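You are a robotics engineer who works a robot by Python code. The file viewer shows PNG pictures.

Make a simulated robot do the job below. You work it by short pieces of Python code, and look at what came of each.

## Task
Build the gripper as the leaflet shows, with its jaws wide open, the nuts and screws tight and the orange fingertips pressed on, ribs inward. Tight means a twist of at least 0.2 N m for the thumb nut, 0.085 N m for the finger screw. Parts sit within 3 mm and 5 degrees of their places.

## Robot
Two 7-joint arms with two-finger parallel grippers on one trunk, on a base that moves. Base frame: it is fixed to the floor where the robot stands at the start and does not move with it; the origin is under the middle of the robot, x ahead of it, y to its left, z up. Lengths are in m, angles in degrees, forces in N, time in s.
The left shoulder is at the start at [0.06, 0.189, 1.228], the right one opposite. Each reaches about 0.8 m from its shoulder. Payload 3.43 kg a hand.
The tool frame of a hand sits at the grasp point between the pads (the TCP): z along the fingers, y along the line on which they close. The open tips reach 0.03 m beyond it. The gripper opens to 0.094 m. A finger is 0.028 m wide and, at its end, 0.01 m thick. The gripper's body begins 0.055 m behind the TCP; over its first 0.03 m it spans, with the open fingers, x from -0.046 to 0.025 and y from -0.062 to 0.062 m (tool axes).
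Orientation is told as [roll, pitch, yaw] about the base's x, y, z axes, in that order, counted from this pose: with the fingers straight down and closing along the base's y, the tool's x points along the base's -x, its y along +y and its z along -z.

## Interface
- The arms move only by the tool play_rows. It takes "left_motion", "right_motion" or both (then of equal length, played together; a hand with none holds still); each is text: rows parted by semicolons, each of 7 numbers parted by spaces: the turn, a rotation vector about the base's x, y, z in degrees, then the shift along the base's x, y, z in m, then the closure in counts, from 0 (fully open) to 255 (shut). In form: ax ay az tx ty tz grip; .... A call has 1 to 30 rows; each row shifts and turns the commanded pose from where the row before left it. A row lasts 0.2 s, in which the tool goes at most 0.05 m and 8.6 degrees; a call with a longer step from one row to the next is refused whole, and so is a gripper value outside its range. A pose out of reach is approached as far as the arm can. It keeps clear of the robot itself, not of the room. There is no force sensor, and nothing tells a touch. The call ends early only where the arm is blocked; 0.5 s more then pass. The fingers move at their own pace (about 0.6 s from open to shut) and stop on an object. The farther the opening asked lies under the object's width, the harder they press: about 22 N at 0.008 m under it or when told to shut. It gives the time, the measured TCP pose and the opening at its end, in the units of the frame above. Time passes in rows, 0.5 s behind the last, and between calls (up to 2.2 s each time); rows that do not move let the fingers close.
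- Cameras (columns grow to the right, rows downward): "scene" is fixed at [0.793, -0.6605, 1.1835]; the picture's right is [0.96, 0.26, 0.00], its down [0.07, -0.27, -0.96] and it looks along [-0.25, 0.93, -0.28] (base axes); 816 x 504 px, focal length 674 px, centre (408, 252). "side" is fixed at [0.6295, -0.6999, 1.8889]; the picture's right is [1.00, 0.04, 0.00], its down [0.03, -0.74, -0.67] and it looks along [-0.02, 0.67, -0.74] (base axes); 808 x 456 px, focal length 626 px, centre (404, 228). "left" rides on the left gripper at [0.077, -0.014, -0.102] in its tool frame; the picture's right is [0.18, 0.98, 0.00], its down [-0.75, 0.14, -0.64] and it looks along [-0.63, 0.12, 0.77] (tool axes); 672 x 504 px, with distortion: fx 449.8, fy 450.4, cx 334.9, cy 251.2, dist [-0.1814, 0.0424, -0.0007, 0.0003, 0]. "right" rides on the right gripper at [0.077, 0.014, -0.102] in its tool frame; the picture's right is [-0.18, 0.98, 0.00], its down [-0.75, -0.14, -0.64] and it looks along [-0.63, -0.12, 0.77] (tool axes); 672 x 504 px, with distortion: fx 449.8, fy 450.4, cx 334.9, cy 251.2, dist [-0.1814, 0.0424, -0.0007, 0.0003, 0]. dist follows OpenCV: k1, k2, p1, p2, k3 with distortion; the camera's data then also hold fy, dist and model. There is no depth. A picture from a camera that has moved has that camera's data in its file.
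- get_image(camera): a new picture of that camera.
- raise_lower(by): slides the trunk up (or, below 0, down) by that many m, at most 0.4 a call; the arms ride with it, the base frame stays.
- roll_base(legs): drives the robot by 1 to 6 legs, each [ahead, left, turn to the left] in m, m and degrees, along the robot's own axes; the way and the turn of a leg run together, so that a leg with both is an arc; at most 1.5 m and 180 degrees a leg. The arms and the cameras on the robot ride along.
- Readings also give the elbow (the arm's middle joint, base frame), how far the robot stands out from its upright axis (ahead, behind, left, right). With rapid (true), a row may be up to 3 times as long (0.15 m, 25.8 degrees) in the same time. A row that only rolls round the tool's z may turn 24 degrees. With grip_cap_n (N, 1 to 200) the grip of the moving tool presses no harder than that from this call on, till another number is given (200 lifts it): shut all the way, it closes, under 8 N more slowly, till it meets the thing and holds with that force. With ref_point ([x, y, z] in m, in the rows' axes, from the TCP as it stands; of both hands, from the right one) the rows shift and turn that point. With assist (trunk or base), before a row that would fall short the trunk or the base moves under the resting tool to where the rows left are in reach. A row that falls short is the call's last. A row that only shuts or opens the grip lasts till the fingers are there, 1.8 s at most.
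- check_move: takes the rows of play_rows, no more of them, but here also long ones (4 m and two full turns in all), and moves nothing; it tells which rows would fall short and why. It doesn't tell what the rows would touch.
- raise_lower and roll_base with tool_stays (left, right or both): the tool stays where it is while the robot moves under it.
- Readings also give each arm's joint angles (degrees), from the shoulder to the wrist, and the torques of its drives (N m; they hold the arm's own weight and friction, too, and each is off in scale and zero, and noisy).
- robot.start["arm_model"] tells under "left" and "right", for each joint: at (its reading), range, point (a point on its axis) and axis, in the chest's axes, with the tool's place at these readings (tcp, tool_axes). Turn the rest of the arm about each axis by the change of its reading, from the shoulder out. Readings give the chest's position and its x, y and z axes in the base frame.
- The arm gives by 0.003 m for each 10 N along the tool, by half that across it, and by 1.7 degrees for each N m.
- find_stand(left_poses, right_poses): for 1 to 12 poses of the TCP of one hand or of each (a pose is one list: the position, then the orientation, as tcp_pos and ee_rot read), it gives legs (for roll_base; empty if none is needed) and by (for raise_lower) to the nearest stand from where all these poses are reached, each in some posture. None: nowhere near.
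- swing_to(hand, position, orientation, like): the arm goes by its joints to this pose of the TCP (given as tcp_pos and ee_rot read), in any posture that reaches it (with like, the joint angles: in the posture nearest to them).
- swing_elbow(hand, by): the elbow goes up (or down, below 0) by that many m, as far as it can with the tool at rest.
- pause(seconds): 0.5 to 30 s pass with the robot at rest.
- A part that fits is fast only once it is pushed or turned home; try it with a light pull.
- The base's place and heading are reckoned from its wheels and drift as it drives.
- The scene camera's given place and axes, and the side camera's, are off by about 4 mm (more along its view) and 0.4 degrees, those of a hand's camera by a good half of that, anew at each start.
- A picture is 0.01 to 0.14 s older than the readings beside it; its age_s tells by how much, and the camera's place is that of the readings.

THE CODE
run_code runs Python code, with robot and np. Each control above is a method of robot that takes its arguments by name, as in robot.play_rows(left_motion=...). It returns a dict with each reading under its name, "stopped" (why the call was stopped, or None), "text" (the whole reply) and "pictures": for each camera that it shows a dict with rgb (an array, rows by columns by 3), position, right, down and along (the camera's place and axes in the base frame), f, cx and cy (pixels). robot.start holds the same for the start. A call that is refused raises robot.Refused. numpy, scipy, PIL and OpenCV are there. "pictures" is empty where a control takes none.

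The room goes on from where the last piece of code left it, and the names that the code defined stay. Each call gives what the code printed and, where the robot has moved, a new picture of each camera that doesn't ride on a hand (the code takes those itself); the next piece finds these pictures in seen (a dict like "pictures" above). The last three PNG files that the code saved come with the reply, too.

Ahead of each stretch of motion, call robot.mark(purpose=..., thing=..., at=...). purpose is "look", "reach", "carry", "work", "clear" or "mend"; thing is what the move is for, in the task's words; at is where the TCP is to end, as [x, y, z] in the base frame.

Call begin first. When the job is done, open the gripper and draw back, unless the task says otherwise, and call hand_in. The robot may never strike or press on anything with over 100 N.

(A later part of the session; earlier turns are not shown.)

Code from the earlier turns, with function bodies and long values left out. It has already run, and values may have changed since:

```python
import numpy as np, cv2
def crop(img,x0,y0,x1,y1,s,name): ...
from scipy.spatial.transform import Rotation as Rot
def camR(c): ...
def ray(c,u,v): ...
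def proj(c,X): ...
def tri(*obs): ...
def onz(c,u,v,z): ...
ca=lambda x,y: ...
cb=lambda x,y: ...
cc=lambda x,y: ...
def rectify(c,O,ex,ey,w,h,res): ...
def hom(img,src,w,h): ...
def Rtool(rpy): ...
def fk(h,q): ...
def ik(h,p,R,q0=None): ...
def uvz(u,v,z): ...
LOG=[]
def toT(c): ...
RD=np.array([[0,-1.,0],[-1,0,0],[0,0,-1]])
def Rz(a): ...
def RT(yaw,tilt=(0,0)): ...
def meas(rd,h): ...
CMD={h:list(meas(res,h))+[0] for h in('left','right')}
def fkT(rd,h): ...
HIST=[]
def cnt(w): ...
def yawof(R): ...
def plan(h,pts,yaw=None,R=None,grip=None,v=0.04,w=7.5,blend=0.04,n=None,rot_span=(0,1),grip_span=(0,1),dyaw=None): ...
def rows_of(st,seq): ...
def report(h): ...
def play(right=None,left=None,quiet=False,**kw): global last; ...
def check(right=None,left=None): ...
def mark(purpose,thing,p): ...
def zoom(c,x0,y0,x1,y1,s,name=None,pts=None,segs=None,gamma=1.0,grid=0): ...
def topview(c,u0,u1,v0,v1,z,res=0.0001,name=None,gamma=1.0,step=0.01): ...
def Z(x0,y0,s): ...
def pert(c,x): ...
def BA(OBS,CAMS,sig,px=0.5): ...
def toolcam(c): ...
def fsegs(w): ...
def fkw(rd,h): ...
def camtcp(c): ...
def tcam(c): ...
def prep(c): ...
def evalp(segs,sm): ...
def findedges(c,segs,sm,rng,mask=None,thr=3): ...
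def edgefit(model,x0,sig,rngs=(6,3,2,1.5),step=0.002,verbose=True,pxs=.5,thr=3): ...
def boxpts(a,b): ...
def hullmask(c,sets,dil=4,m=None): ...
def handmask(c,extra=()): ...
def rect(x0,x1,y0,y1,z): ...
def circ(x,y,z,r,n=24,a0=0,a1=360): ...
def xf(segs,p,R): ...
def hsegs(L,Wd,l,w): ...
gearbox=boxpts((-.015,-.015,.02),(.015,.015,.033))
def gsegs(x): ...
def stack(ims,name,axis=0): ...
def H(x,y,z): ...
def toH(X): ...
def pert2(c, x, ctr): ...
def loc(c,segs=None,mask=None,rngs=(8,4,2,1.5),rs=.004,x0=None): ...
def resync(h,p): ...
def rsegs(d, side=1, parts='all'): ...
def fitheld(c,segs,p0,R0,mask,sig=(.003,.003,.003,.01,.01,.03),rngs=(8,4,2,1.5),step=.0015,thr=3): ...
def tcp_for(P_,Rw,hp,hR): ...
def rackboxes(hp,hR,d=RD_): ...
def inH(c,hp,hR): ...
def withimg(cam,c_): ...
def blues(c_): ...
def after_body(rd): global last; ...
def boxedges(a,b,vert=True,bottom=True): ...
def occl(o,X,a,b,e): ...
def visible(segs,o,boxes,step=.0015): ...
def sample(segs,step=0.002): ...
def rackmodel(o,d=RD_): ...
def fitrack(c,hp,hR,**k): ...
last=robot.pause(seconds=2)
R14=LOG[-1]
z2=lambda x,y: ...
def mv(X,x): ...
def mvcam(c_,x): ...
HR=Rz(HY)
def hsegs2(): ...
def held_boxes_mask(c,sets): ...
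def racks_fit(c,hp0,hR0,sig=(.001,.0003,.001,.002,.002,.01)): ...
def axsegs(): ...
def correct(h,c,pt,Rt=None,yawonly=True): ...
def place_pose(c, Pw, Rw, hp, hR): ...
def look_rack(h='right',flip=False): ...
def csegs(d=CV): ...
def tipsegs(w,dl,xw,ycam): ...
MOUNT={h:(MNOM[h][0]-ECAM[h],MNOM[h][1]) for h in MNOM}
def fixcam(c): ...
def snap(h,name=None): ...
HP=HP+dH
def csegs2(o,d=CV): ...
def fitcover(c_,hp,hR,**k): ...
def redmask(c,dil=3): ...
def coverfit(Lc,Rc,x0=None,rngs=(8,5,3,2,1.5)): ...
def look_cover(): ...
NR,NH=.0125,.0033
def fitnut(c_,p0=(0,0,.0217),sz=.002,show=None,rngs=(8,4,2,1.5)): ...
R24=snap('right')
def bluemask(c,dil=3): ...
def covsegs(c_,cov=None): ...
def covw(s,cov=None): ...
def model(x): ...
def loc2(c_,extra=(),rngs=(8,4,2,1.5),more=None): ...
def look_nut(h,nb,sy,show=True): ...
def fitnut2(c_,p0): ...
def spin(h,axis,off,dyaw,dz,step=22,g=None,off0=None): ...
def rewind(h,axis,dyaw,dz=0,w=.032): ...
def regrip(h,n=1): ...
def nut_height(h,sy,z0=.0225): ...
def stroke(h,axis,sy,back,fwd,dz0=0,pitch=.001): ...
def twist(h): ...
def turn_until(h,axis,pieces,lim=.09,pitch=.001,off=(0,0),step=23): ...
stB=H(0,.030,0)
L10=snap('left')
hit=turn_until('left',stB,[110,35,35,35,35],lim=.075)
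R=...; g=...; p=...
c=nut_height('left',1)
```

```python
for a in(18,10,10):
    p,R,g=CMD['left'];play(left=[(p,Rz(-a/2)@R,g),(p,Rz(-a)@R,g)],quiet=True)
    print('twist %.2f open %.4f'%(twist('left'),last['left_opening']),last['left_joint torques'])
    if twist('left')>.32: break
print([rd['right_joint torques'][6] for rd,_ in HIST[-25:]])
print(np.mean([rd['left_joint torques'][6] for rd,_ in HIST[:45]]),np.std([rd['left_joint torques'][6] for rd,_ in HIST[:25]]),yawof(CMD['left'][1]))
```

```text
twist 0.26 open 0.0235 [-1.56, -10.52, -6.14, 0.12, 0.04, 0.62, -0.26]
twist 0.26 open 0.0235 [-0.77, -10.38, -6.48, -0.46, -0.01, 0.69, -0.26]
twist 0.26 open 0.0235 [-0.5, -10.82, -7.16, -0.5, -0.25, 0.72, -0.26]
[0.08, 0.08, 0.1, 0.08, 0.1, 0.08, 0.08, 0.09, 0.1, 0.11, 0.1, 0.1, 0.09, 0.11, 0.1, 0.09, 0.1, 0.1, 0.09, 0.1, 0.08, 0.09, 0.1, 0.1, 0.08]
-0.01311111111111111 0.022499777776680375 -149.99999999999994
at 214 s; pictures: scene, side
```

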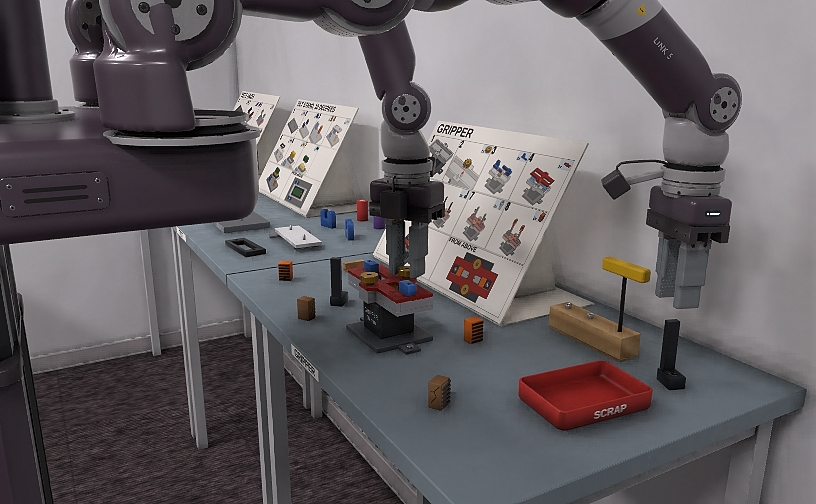

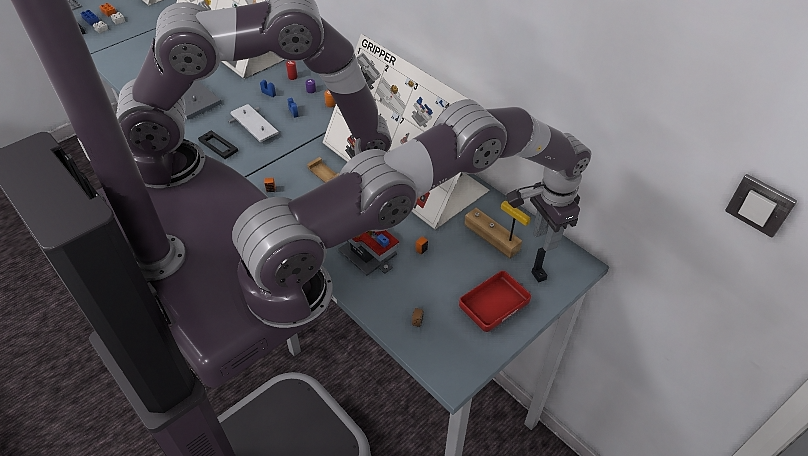

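```python
prev=[c_ for c_ in LOG if c_['hand']=='left'][-3:]
c=nut_height('left',1);cur=LOG[-1]
def unroll(c_):
    n=fitnut(c_,[0,0,.0225],sz=.0015,rngs=(8,4,1.5));t=tcam(c_)
    A,Zz=np.meshgrid(np.radians(np.linspace(-80,70,1200)),np.linspace(-.001,.009,80))
    X=np.stack([n[0]+NR*np.cos(A),n[1]+NR*np.sin(A),n[2]+Zz],-1);q=proj(t,X.reshape(-1,3)).reshape(A.shape+(2,)).astype(np.float32)
    return cv2.remap(c_['rgb'],q[...,0],q[...,1],cv2.INTER_CUBIC)
stack([unroll(prev[-1]),unroll(cur),zoom(cur,230,90,440,270,3)],'a.png')
last=robot.pause(seconds=1);print(last['left_joint torques'])
```

```text
left nut in tool [-0.52 -0.2  21.97  7.89] [0.45 0.13 0.69 0.19]
n 120 of 300 rms px 0.25
loc shift mm [2.39 1.88 0.91] deg [-0.1   0.06 -0.04] sd [0.21 0.22 0.51] | tcp [0.2254 0.5423 0.9196] vis-cmd [-0.14  1.05  1.17] rot [ 0.1  -0.04  0.29]
gap under nut 0.61 lateral [0.25 0.21] nut in tool [-0.95 -0.12 22.66]
left nut in tool [-1.05 -0.21 21.98  7.89] [0.49 0.14 0.76 0.19]
left nut in tool [-0.52 -0.19 21.98  7.89] [0.45 0.13 0.69 0.19]
[-0.33, -10.81, -7.25, -0.54, -0.03, 0.94, -0.1]
at 215 s; pictures: scene, side, a.png
```

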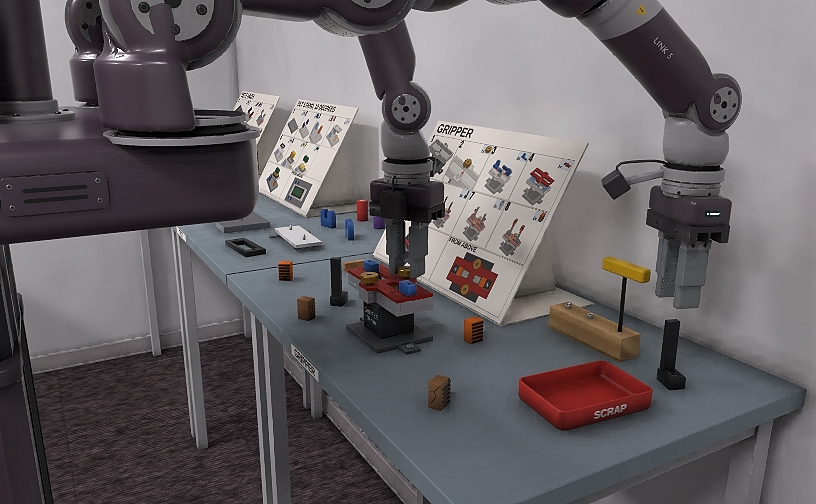

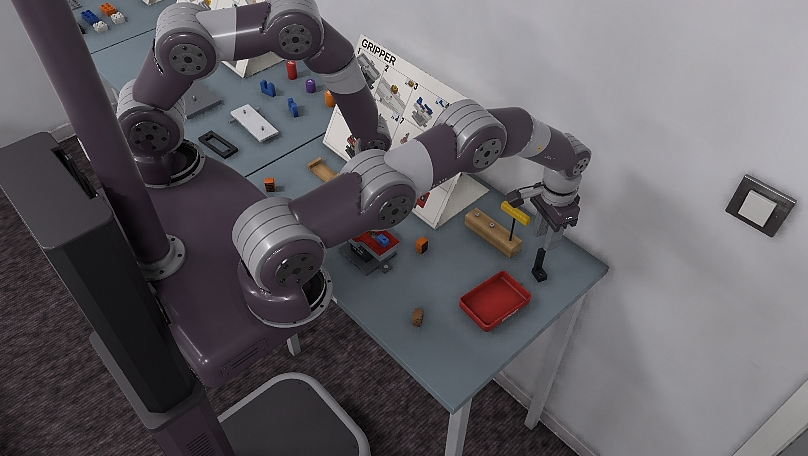

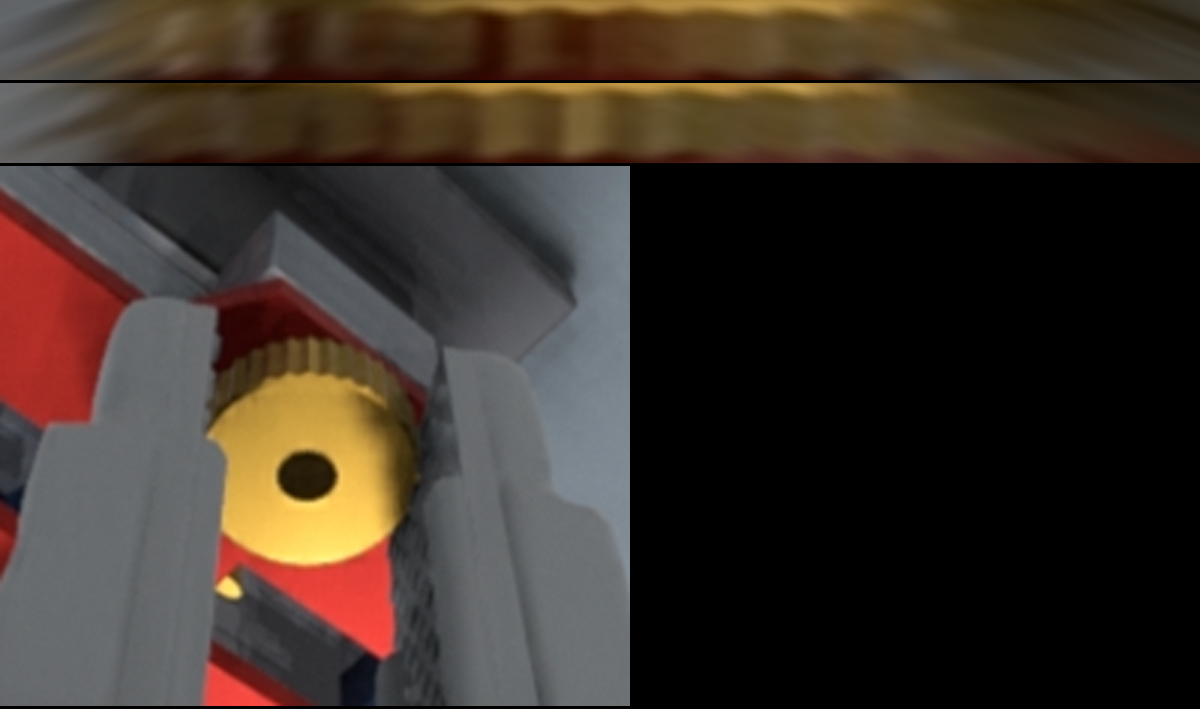

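```python
p,R,g=CMD['left'];p=p+[0,0,.0008];play(left=[(p,Rz(-20)@R,g)],rapid=True)
c=nut_height('left',1)
R25=snap('right');zoom(R25,200,60,480,280,4,'a.png',gamma=.55)
```

```text
left cmd [0.2256 0.5412 0.9192] yaw -170.0 meas-cmd mm [-0.6 -1.6 -1.4] deg [ 0.33 -0.15 -0.3 ] open 0.0239 q [-29.6, 35.2, 38.6, 87.5, -0.2, 18.1, -139.7] tq [0.29, -10.85, -7.49, -0.95, -0.24, 0.76, -0.06] chestz 1.2284
left nut in tool [ 0.68 -0.22 22.11  7.88] [0.45 0.14 0.7  0.19]
n 124 of 300 rms px 0.22
loc shift mm [ 2.96  1.79 -1.84] deg [-0.19  0.11 -0.06] sd [0.24 0.14 0.18] | tcp [0.2259 0.5407 0.9187] vis-cmd [ 0.32 -0.49 -0.52] rot [-0.01 -0.06 -0.32]
gap under nut 0.08 lateral [0.05 0.02] nut in tool [ 0.56 -0.2  22.31]
at 215 s; pictures: scene, side, a.png
```

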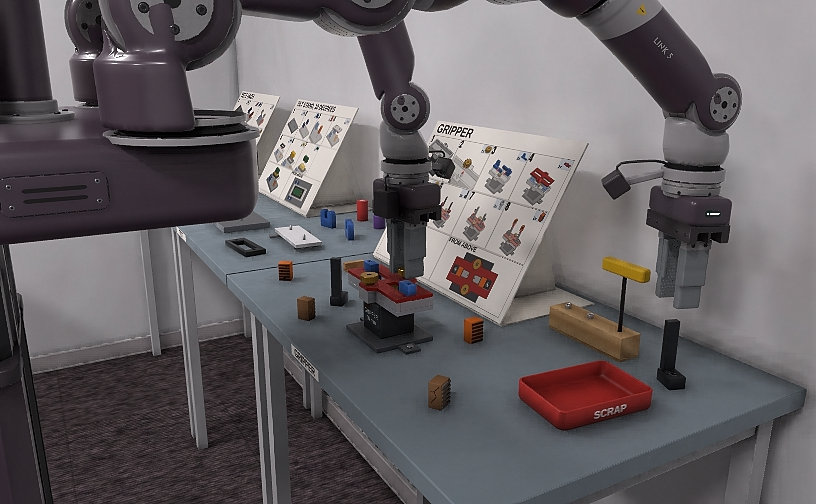

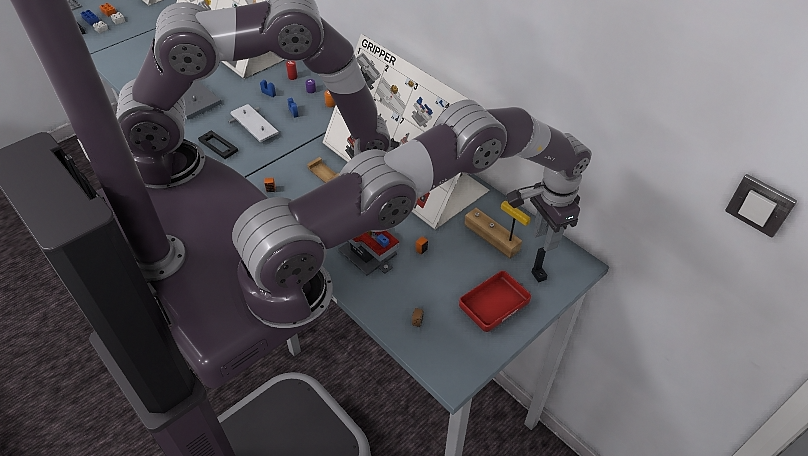

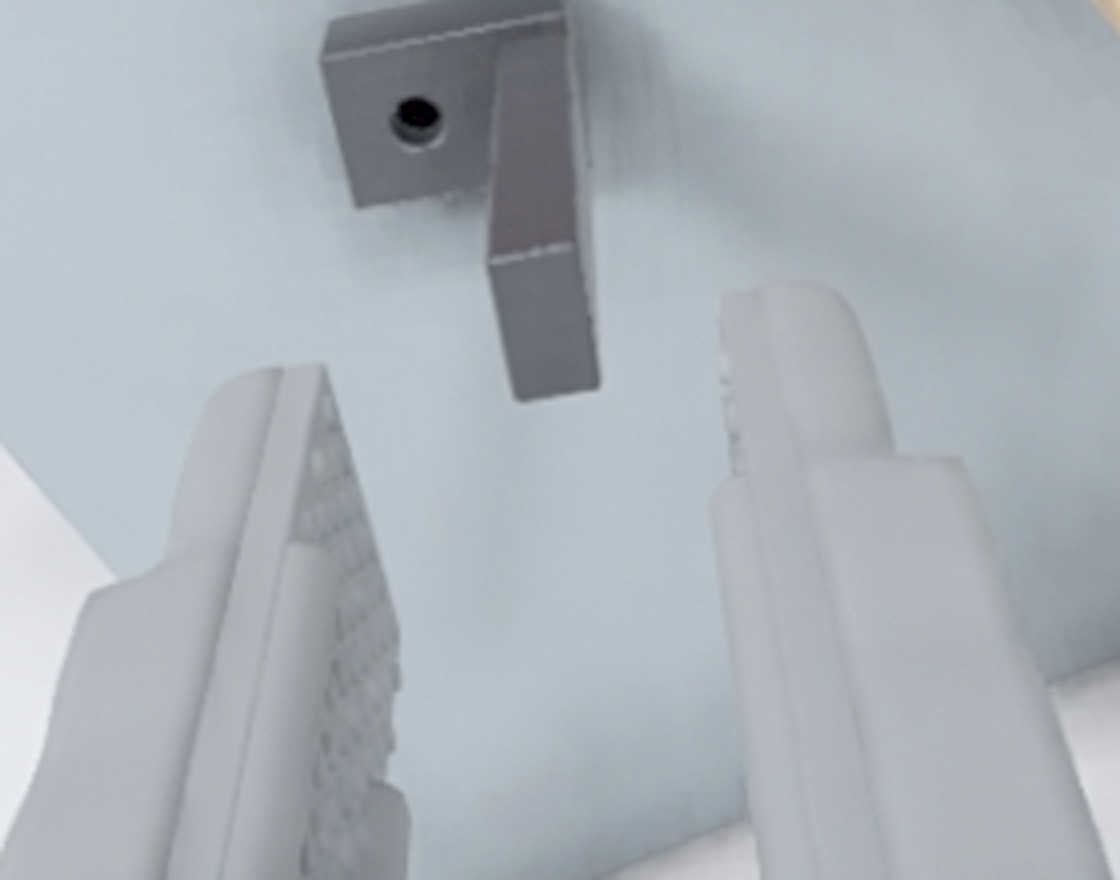

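```python
p,R,g=CMD['left'];play(left=[(p,Rz(-5)@R,g),(p,Rz(-10)@R,g)])
```

```text
left cmd [0.2256 0.5412 0.9192] yaw -180.0 meas-cmd mm [-0.6 -1.3 -1.3] deg [-0.1 -0.   0.1] open 0.0236 q [-29.5, 35.6, 38.3, 87.2, 0.3, 19.0, -150.0] tq [1.14, -11.23, -8.04, -1.37, -0.32, 0.42, -0.22] chestz 1.2284
at 216 s; pictures: scene, side
```

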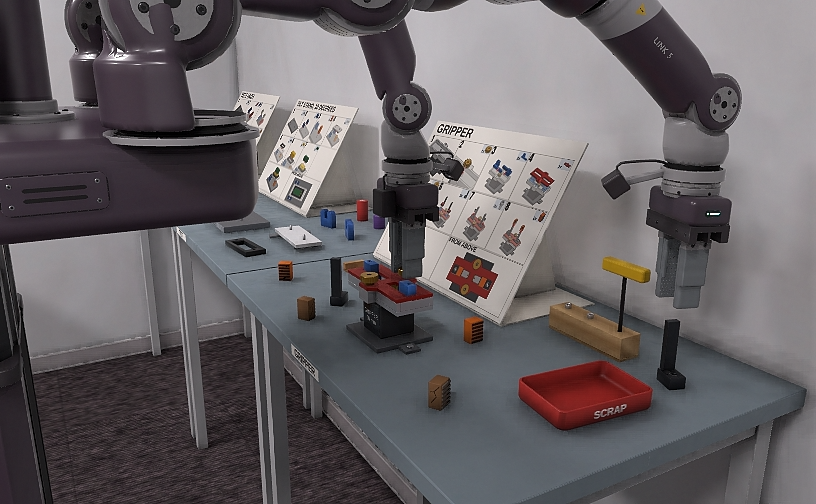

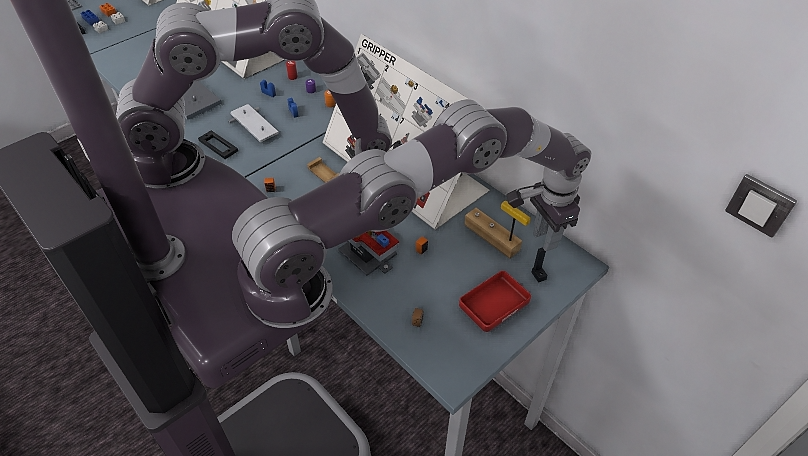

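```python
A_=snap('left');B0=[c_ for c_ in LOG if c_['hand']=='left'][-2]
p,R,g=CMD['left'];play(left=[(p,Rz(-2.5)@R,g),(p,Rz(-5)@R,g)])
B_=snap('left')
def unroll(c_):
    n=fitnut(c_,[0,0,.0223],sz=.0002,rngs=(8,4,1.5));t=tcam(c_)
    A,Zz=np.meshgrid(np.radians(np.linspace(-60,40,1200)),np.linspace(-.002,.009,130))
    X=np.stack([n[0]+NR*np.cos(A),n[1]+NR*np.sin(A),n[2]+Zz],-1);q=proj(t,X.reshape(-1,3)).reshape(A.shape+(2,)).astype(np.float32)
    return cv2.remap(c_['rgb'],q[...,0],q[...,1],cv2.INTER_CUBIC)
stack([unroll(c_) for c_ in(prev[-1],cur,B0,A_,B_)],'a.png')
```

```text
left cmd [0.2256 0.5412 0.9192] yaw 175.0 meas-cmd mm [-0.8 -1.2 -1.3] deg [-0.12 -0.19  0.3 ] open 0.0236 q [-29.4, 35.5, 38.4, 87.2, 0.7, 18.8, -155.1] tq [1.06, -11.28, -8.14, -1.2, -0.3, 0.4, -0.23] chestz 1.2284
left nut in tool [-1.25 -0.17 22.28  7.9 ] [0.16 0.11 0.2  0.18]
left nut in tool [-0.71 -0.16 22.27  7.92] [0.15 0.11 0.19 0.18]
left nut in tool [ 0.57 -0.19 22.29  7.89] [0.15 0.11 0.19 0.18]
left nut in tool [ 0.73 -0.2  22.3   7.86] [0.16 0.11 0.19 0.18]
left nut in tool [ 0.42 -0.16 22.27  7.91] [0.16 0.11 0.19 0.18]
at 217 s; pictures: scene, side, a.png
```

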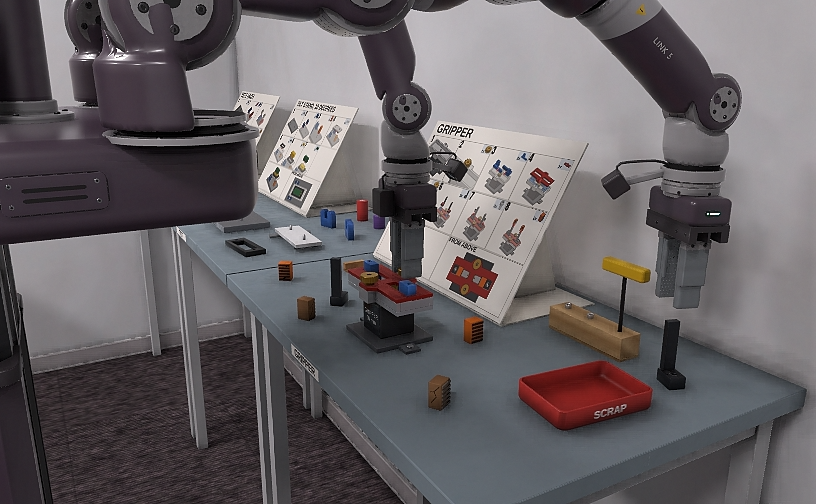

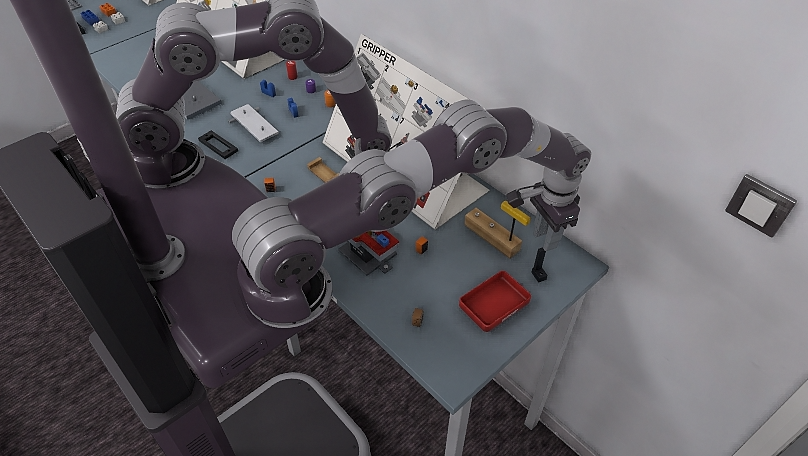

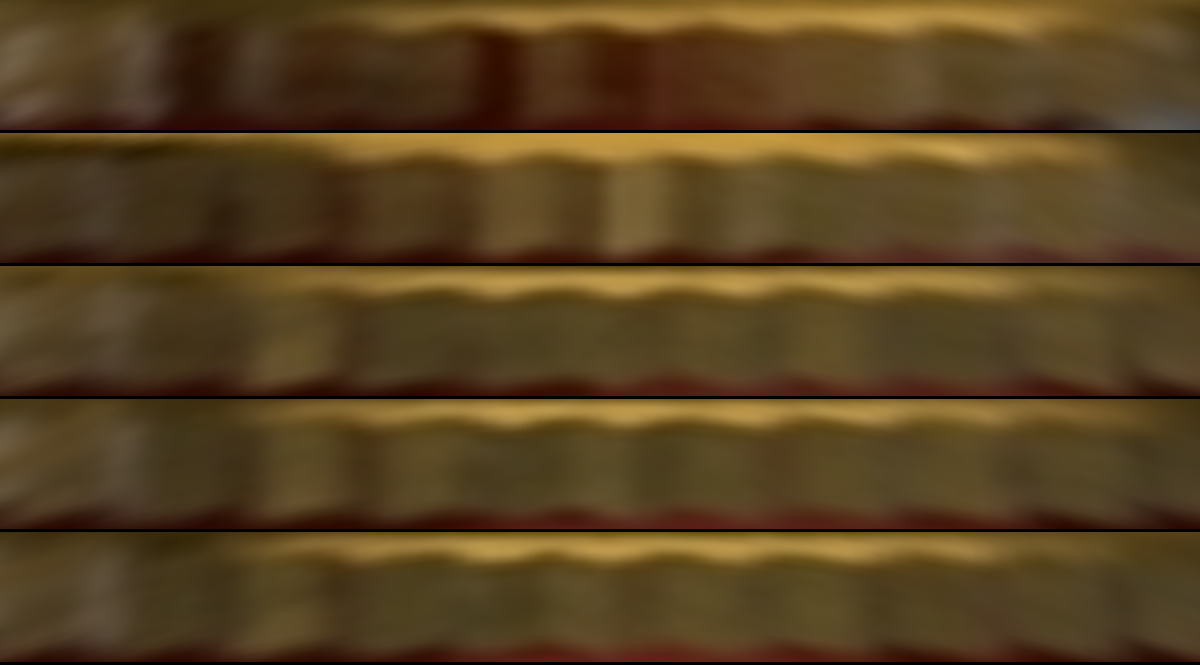

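```python
p,R,g=CMD['left']
mark('clear','second thumb nut',p+[0,0,.05])
play(left=[(p,R,cnt(.034)),(p,R,cnt(.034))],quiet=True)
mark('reach','left black finger',[.0775,.4943,.88])
play(left=plan('left',[p+[0,0,.065],[.09,.50,.985],[.0775,.4943,.935]],dyaw=138,R=RT(-47),grip=.03,blend=.03,rot_span=(.12,1),w=8.5))
L11=snap('left');R25=snap('right')
FD=dict(x0=-.0045,x1=.0255,hw=.010,hf=.014,px=.004,py=.007,ht=.078,hx=.0155,hr=.0028)
def fboxes(d,e=-.0002): return [((d['x0'],-d['hw'],0),(d['x1'],d['hw'],d['hf']),e),((-d['px'],-d['py'],d['hf']-.001),(d['px'],d['py'],d['ht']),e)]
def fedges(d):
    s=boxedges((d['x0'],-d['hw'],0),(d['x1'],d['hw'],d['hf']))+boxedges((-d['px'],-d['py'],d['hf']+.002),(d['px'],d['py'],d['ht']),bottom=False)
    return s+[circ(d['hx'],0,d['hf'],d['hr'],16)]
def pieces(segs,ns):
    out=[]
    for sg,n in zip(segs,ns):
        q=np.linspace(sg[0],sg[1],n+1) if len(sg)==2 else sg
        out+=[q[i:i+2] for i in range(len(q)-1)]
    return np.array(out)
def counts(segs,step=.0015): return [max(1,int(np.linalg.norm(s[1]-s[0])/step)) for s in segs]
def vismask(pcs,o,boxes):
    ok=np.ones(len(pcs),bool)
    for a,b,e in boxes:
        for k in(0,1): ok&=~occl(o,pcs[:,k],a,b,e)
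    return ok
FN=counts(fedges(FD))
inits=[(R25,[.5165,.7490,.802,-20]),(L11,[.0775,.4943,.802,133])]
ims=[]
for c_,q in inits:
    o=Rz(-q[3])@(c_['position']-q[:3]);pc=pieces(fedges(FD),FN);ok=vismask(pc,o,fboxes(FD))
    ims.append(zoom(c_,260,40,410,190,5,segs=xf(pc[ok],np.array(q[:3]),Rz(q[3])),gamma=.55))
stack(ims,'a.png',1)
```

```text
left cmd [0.0775 0.4943 0.935 ] yaw -47.0 meas-cmd mm [-1.4  0.5  0.4] deg [ 0.08  0.21 -0.2 ] open 0.0311 q [-7.8, 20.4, 47.1, 106.0, -1.6, 6.4, -37.1] tq [0.41, -8.78, -7.35, -0.91, 0.07, 0.19, -0.02] chestz 1.2294
at 223 s; pictures: scene, side, a.png
```

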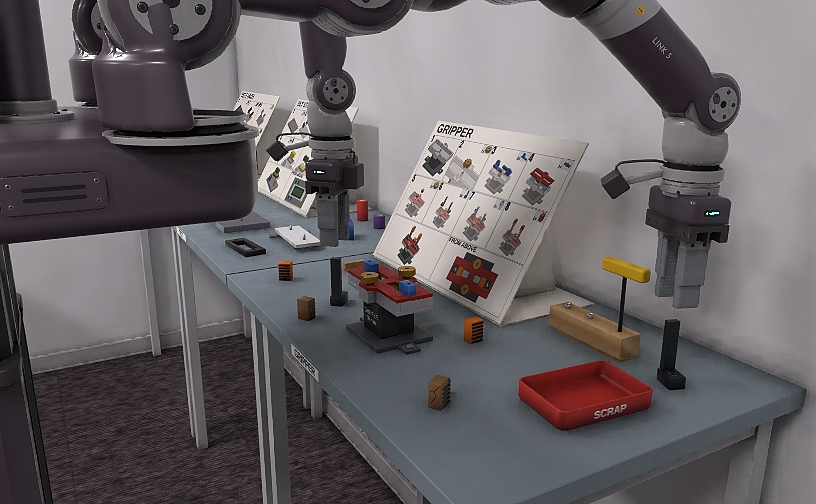

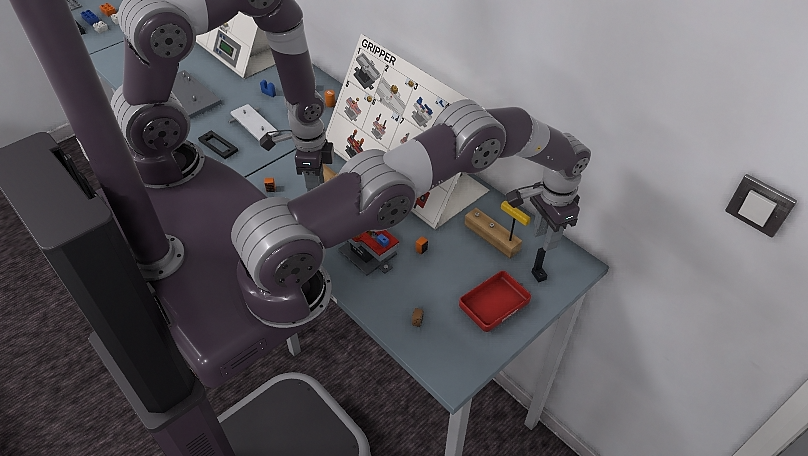

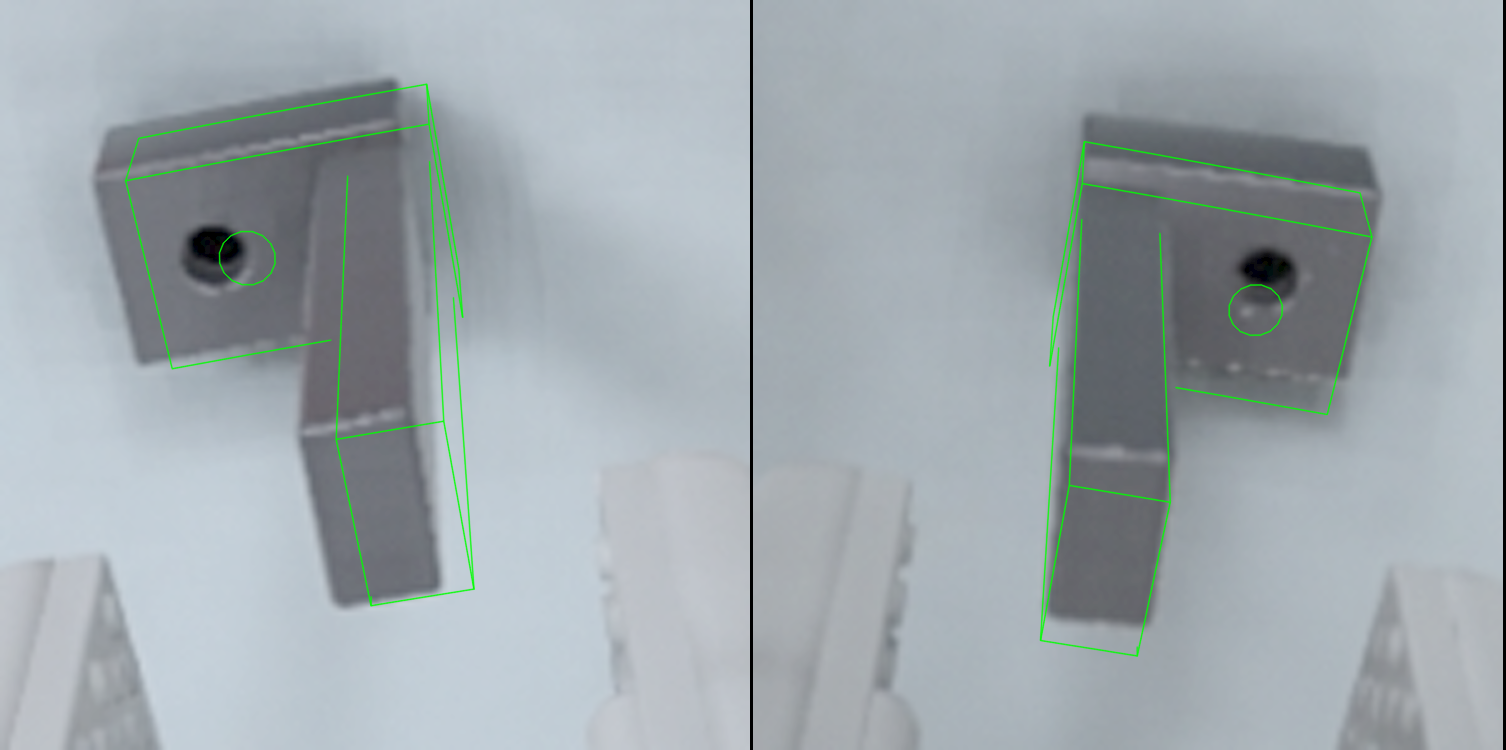

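```python
fk_=['x0','x1','hw','hf','px','py','ht','hx','hr']
q0=[np.array([.5191,.7475,.802,-20.5]),np.array([.0756,.4918,.802,137.])]
R14w=dict(R14);fixcam(R14w)
views=[(R25,0),(L11,1),(R14w,0),(R24,1)]
for c_,_ in views: prep(c_)
oks=[vismask(pieces(fedges(FD),FN),Rz(-q0[i][3])@(c_['position']-q0[i][:3]),fboxes(FD)) for c_,i in views]
masks=[handmask(c_) for c_,_ in views]
def model(x):
    d=dict(zip(fk_,x[8:17]));pc=pieces(fedges(d),FN);out=[]
    for j,(c_,i) in enumerate(views[:2]):
        q=x[4*i:4*i+4];out.append((c_,xf(pc[oks[j]],q[:3],Rz(q[3])),masks[j]))
    return out
x=edgefit(model,list(q0[0])+list(q0[1])+[FD[k] for k in fk_],[.002,.002,.001,3]*2+[.0007,.0007,.0007,.001,.0002,.0002,.002,.001,.0005],rngs=(5,3,2,1.5),thr=2)
print(x[:8],dict(zip(fk_,np.round(x[8:]*1e3,2))),edgefit.sd[8:]*1e3)
stack([zoom(c_,260,40,410,190,5,segs=s,gamma=.55) for c_,s,_ in model(x)],'a.png',1)
```

```text
n 569 of 573 rms px 0.40
[  0.5185   0.7471   0.8022 -21.0508   0.0752   0.4921   0.8024 137.221 ] {'x0': np.float64(-4.06), 'x1': np.float64(25.97), 'hw': np.float64(10.17), 'hf': np.float64(14.89), 'px': np.float64(4.24), 'py': np.float64(7.35), 'ht': np.float64(77.99), 'hx': np.float64(15.95), 'hr': np.float64(3.02)} [0.0981 0.1279 0.0983 0.383  0.042  0.1266 0.472  0.1775 0.1205]
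at 223 s; pictures: a.png
```

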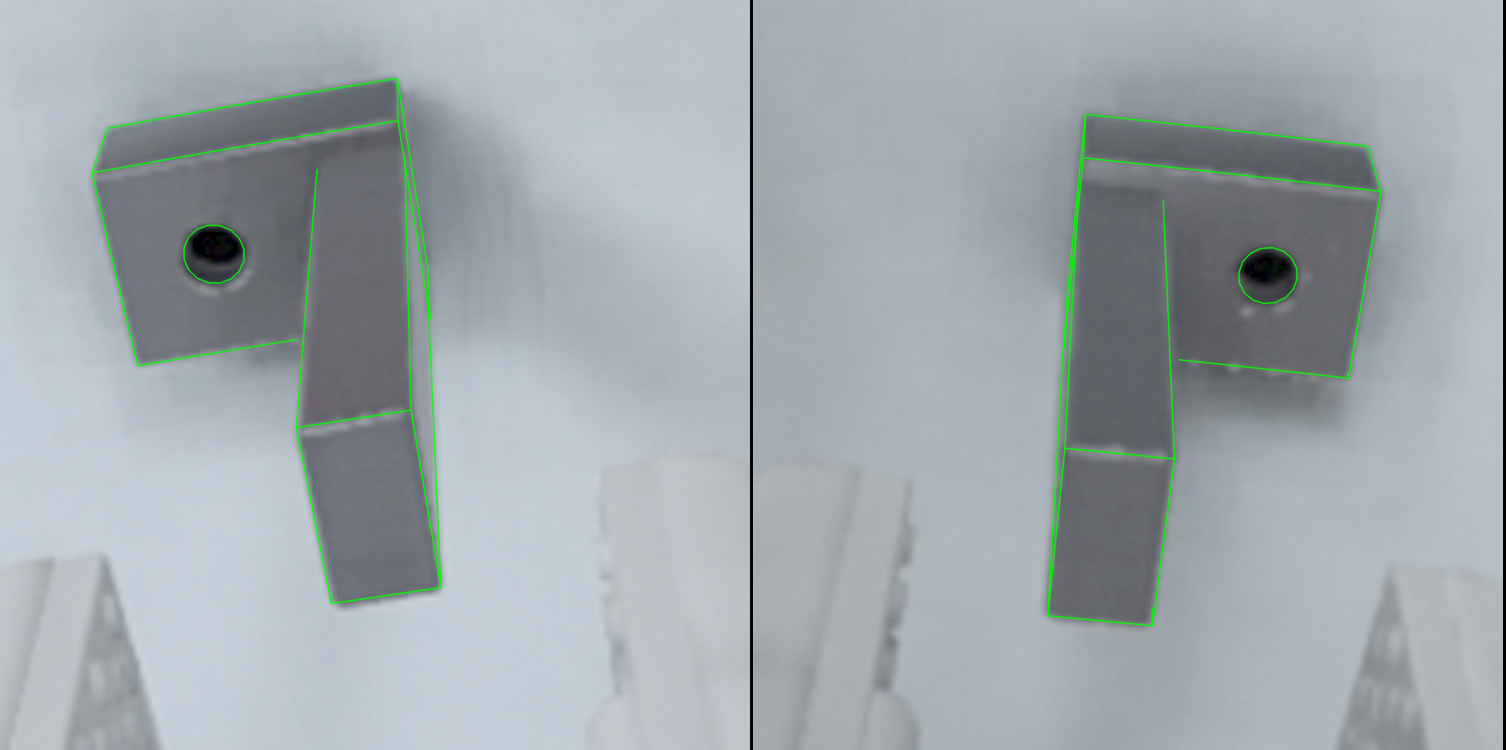

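```python
FD.update(x0=-.00405,x1=.02595,hw=.0101,hf=.0147,px=.0042,py=.0073,ht=.078,hx=.016,hr=.003);FN=counts(fedges(FD));FPC=pieces(fedges(FD),FN)
resync('right',camtcp(R25)[0]);resync('left',camtcp(L11)[0])
tr=x[:3]+[0,0,.083];tl=x[4:7]+[0,0,.083]
mark('reach','black fingers',tr)
sr=plan('right',[tr+[0,0,.025],tr],yaw=x[3],grip=.02,n=4,blend=.015);sl=plan('left',[tl+[0,0,.025],tl],yaw=x[7]-180,grip=.02,n=4,blend=.015)
play(right=sr,left=sl)
def fitfinger(c_,hp,hR,sig=(.003,.003,.002,.005,.005,.03),rngs=(8,4,2,1.5)):
    ok=vismask(FPC,hR.T@(MOUNT[c_['hand']][0]-hp),fboxes(FD));s=list(FPC[ok])
    return fitheld(c_,s,hp,hR,handmask(c_),sig=sig,rngs=rngs,thr=2)+(s,)
HF={'right':(np.array([0,0,.083]),RD.T),'left':(np.array([0,0,.083]),RD.T@Rz(180))}
ims=[]
for h in HF:
    c_=snap(h);a,b,s=fitfinger(c_,*HF[h]);HF[h]=(a,b);ims.append(zoom(tcam(c_),240,50,430,320,3,segs=xf(s,a,b),gamma=.55))
stack(ims,'a.png',1)
```

```text
right cmd [0.5185 0.7471 0.8852] yaw -21.1 meas-cmd mm [-2.4 -0.7  0. ] deg [-0.19  0.07  0.35] open 0.0201 q [10.2, 84.5, -12.8, 60.0, -0.1, 48.3, 9.9] tq [0.34, -22.26, -12.61, -4.76, -0.08, 0.03, 0.12] chestz 1.2139
left cmd [0.0752 0.4921 0.8854] yaw -42.8 meas-cmd mm [ 0.6  0.9 -1.3] deg [-0.21  0.06 -0.22] open 0.0196 q [-7.8, 26.1, 51.4, 99.9, -1.2, 2.7, -33.2] tq [0.2, -9.35, -6.9, -0.52, 0.03, 0.15, -0.01] chestz 1.2139
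n 235 of 281 rms px 0.37
held p mm [-1.23 -0.64 81.81] rot deg [-0.06  0.1  -0.18] sd [0.21 0.1  0.53] [0.09 0.2  0.26]
n 213 of 281 rms px 0.48
held p mm [-3.44  1.82 83.59] rot deg [-0.2  -0.12 -6.46] sd [0.35 0.1  0.72] [0.1  0.22 0.34]
at 225 s; pictures: scene, side, a.png
```

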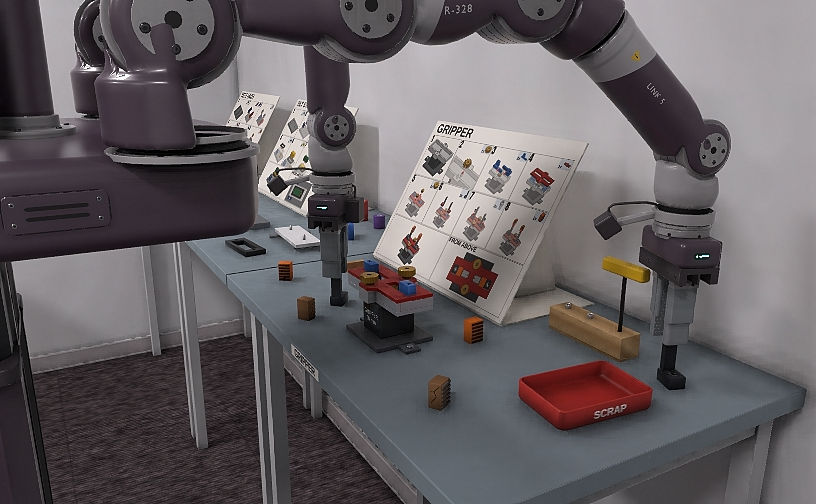

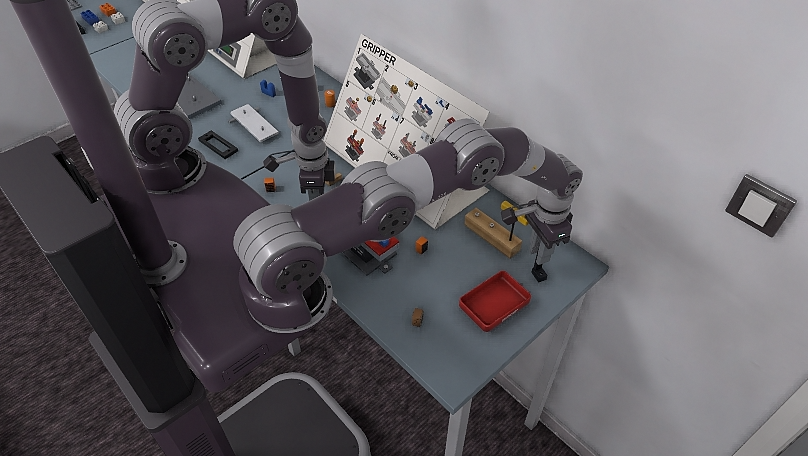

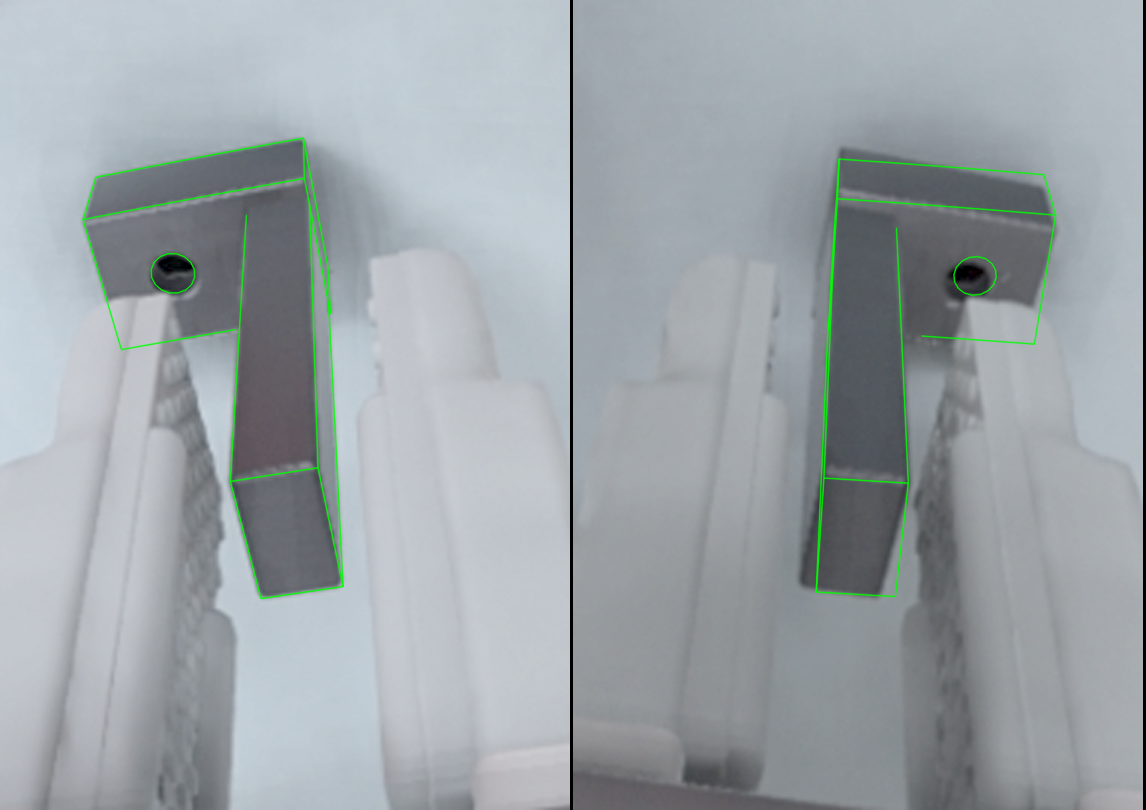

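```python
cL=LOG[-1];a,b,s=fitfinger(cL,np.array([-.0025,.0008,.083]),RD.T@Rz(180),sig=(.002,.002,.002,.005,.005,.01),rngs=(4,3,2,1.5));HF['left']=(a,b)
sq={}
for h in HF:
    p,R,g=CMD[h];p=p+R@np.array([HF[h][0][0]*.8,HF[h][0][1],0]);sq[h]=[(p,R,cnt(.016)),(p,R,cnt(.014)),(p,R,255),(p,R,255),(p,R,255),(p,R,255),(p,R,255)]
play(**sq,grip_cap_n=10)
for h in HF:
    c_=snap(h);a,b,s=fitfinger(c_,HF[h][0]*[.2,0,1],RD.T@Rz(0 if h=='right' else 180),sig=(.002,.001,.002,.005,.01,.01),rngs=(5,3,2,1.5));HF[h]=(a,b)
assert .006<last['right_opening']<.0095
hp,hR=HF['right']
p1,R1_=tcp_for(H(.0434,0,.019+.016),HR,hp,hR);p=CMD['right'][0];print(p1)
mark('carry','right black finger',p1-[0,0,.026])
play(plan('right',[[p[0],p[1],.975],[.50,.64,1.01],[p1[0],p1[1],1.015],p1],yaw=yawof(R1_),blend=.05,v=.035,rot_span=(.2,.9)))
R26=snap('right');a,b,s=fitfinger(R26,hp,hR,sig=(.002,.001,.002,.005,.01,.01),rngs=(4,2,1.5));HF['right']=(a,b)
zoom(R26,150,0,672,300,2.5,'a.png',gamma=.8)
```

```text
n 233 of 281 rms px 0.37
held p mm [-0.95  0.25 80.53] rot deg [-0.   -0.01  0.66] sd [0.21 0.09 0.55] [0.08 0.21 0.24]
right cmd [0.5195 0.7478 0.8852] yaw -21.1 meas-cmd mm [-1.  -1.4  0. ] deg [-0.02  0.22  0.25] open 0.0084 q [10.5, 84.6, -12.7, 59.8, 0.2, 48.3, 9.4] tq [0.55, -22.15, -12.37, -4.46, -0.08, 0.02, 0.09] chestz 1.2139
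left cmd [0.0756 0.4928 0.8854] yaw -42.8 meas-cmd mm [ 2.4  2.1 -2.8] deg [-0.14 -0.01 -0.22] open 0.0084 q [-7.8, 26.3, 51.2, 99.7, -0.1, 2.7, -34.3] tq [0.13, -9.7, -7.09, -0.56, 0.07, 0.13, -0.02] chestz 1.2139
n 104 of 281 rms px 0.33
held p mm [-0.45  0.13 81.71] rot deg [-0.06 -0.04 -0.13] sd [0.34 0.16 0.85] [0.24 0.41 0.37]
n 101 of 281 rms px 0.36
held p mm [ 0.02 -0.37 80.26] rot deg [ 0.17 -0.13  0.09] sd [0.35 0.15 0.88] [0.25 0.41 0.36]
[0.269  0.5108 0.9947]
right cmd [0.269  0.5108 0.9947] yaw -0.2 meas-cmd mm [-2.  -2.1  3.5] deg [-0.2   0.   -0.18] open 0.0084 q [-26.7, 34.4, 3.0, 124.4, -0.2, 18.3, 26.5] tq [0.65, -14.66, -8.72, -2.15, -0.02, -0.06, 0.09] chestz 1.2152
n 103 of 281 rms px 0.34
held p mm [-0.41  0.19 81.77] rot deg [-0.06 -0.03 -0.03] sd [0.34 0.15 0.87] [0.24 0.42 0.37]
at 231 s; pictures: scene, side, a.png
```

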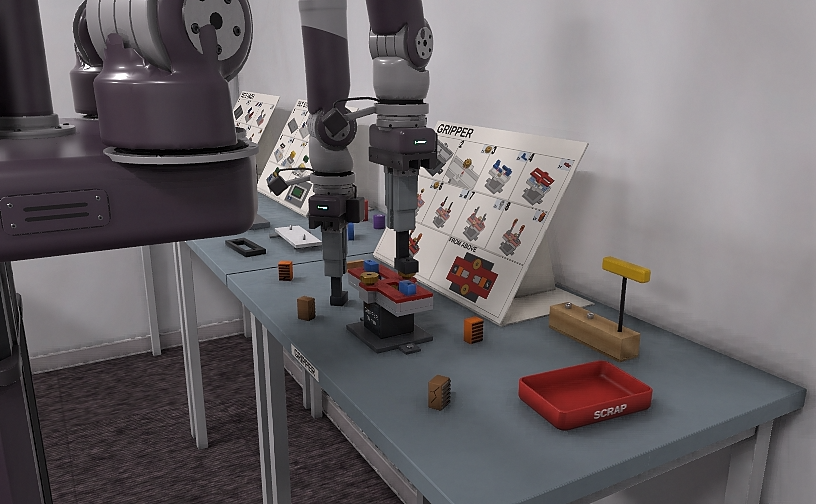

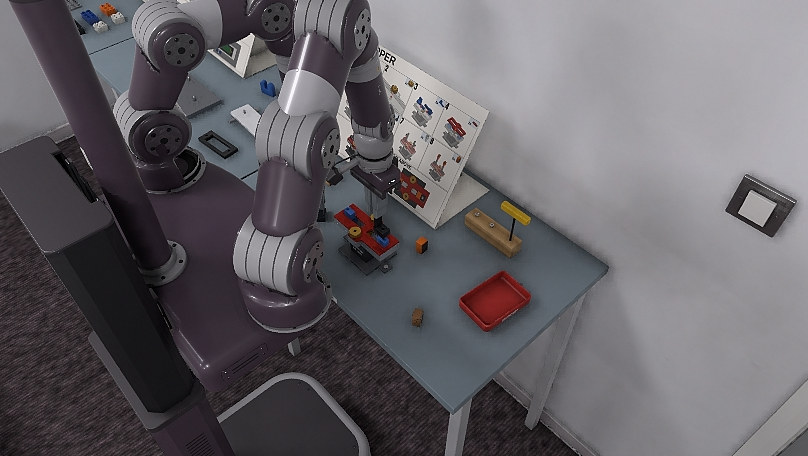

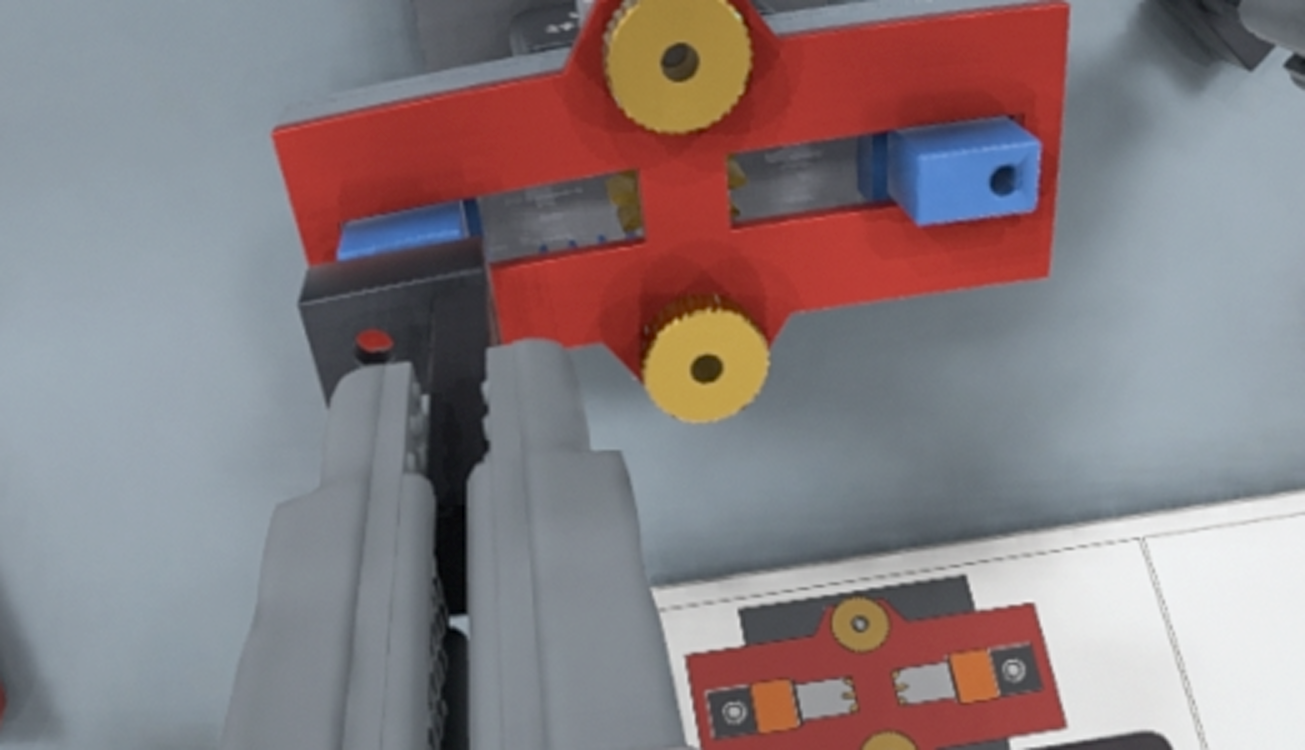

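```python
def worldmask(c_,sets,dil=3): return hullmask(c_,sets,dil)
def nutsets(): return [np.vstack([xf([circ(0,sg*.03,z,.0128,16)],HP,HR)[0] for z in(.0044,.0185)]) for sg in(1,-1)]
def fingersets(hp,hR): return [boxpts(a,b)@hR.T+hp for a,b,_ in fboxes(FD)]
def loc3(c_,extra=(),world=(),**k): return loc2(c_,extra,more=worldmask(c_,nutsets()+list(world),5),**k)
c26=loc3(R26,fingersets(*HF['right']))
Ls=[c_ for c_ in LOG if c_['hand']=='left' and c_['id']>=L10['id'] and c_['id']<L11['id']]
vs=[c26,loc3(L10,[gearbox])]+[loc3(c_,[gearbox]) for c_ in (Ls[3],Ls[-1],cur)]
def bosssegs(cx,cy,zt,sg,o):
    s=[circ(cx+sg*.005,cy,zt,.0028,16)]
    if o[1]>cy+.007: s.append(np.array([[cx-.010,cy-.007,zt-.0006],[cx+.010,cy-.007,zt-.0006]]))
    if o[1]<cy-.007: s.append(np.array([[cx-.010,cy+.007,zt-.0006],[cx+.010,cy+.007,zt-.0006]]))
    if o[0]>cx+.012: s.append(np.array([[cx-.012,cy-.005,zt-.0006],[cx-.012,cy+.005,zt-.0006]]))
    if o[0]<cx-.012: s.append(np.array([[cx+.012,cy-.005,zt-.0006],[cx+.012,cy+.005,zt-.0006]]))
    return s
ms=[handmask(c26,fingersets(*HF['right']))]+[handmask(c_,[gearbox]) for c_ in vs[1:]];os_=[toH(c_['position']) for c_ in vs]
def model(x): return [(c_,xf(bosssegs(x[0],x[1],x[4],1,o)+bosssegs(x[2],x[3],x[4],-1,o),HP,HR),m) for c_,m,o in zip(vs,ms,os_)]
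x=edgefit(model,[.0544,0,-.054,0,.019],[.001]*5,rngs=(3,2,1.5));print(x*1e3,edgefit.sd*1e3)
BOSS={1:x[:2].copy(),-1:x[2:4].copy()};BZ=x[4]
ims=[]
for c_,s,m in model(x):
    for sg in(1,-1):
        q=proj(c_,H(*BOSS[sg],BZ))[0].astype(int)
        if 30<q[0]<640 and 30<q[1]<300 and not m[q[1],q[0]]: ims.append(zoom(c_,max(0,q[0]-45),max(0,q[1]-45),min(672,q[0]+45),q[1]+45,3,segs=s))
stack(ims[:6],'a.png',1)
P_,Q=inH(c26,*HF['right']);print(P_*1e3,np.degrees(Rot.from_matrix(Q).as_rotvec()))
```

```text
n 173 of 300 rms px 0.24
loc shift mm [ 1.28 -0.86  0.83] deg [ 0.08  0.09 -0.1 ] sd [0.43 0.42 0.35] | tcp [0.2683 0.5078 0.9984] vis-cmd [-0.65 -2.93  3.69] rot [-0.02  0.04 -0.31]
n 120 of 300 rms px 0.17
loc shift mm [1.8  1.37 0.99] deg [-0.02 -0.13 -0.21] sd [0.31 0.28 0.57] | tcp [0.2286 0.5423 0.9551] vis-cmd [3.04 1.06 0.14] rot [-0.16 -0.11 -0.25]
n 121 of 300 rms px 0.26
loc shift mm [ 2.76  1.52 -0.2 ] deg [-0.15 -0.02 -0.07] sd [0.27 0.15 0.16] | tcp [0.2257 0.5412 0.922 ] vis-cmd [0.08 0.13 0.95] rot [-0.18  0.03 -0.34]
n 115 of 300 rms px 0.24
loc shift mm [ 2.65  1.22 -0.  ] deg [-0.13  0.02 -0.16] sd [0.26 0.14 0.16] | tcp [0.2257 0.5409 0.9187] vis-cmd [ 0.11 -0.33 -0.5 ] rot [-0.28 -0.14  0.29]
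n 120 of 300 rms px 0.25
loc shift mm [2.39 1.88 0.91] deg [-0.1   0.06 -0.04] sd [0.21 0.22 0.51] | tcp [0.2254 0.5423 0.9196] vis-cmd [-0.14  1.05  1.17] rot [ 0.1  -0.04  0.29]
n 189 of 291 rms px 0.35
[ 54.784   -0.0812 -54.0468  -0.2554  17.908 ] [0.1014 0.1301 0.0942 0.0943 0.1216]
[42.5597 -2.9271 38.6321] [ 0.0592  0.1604 -0.2731]
at 231 s; pictures: a.png
```

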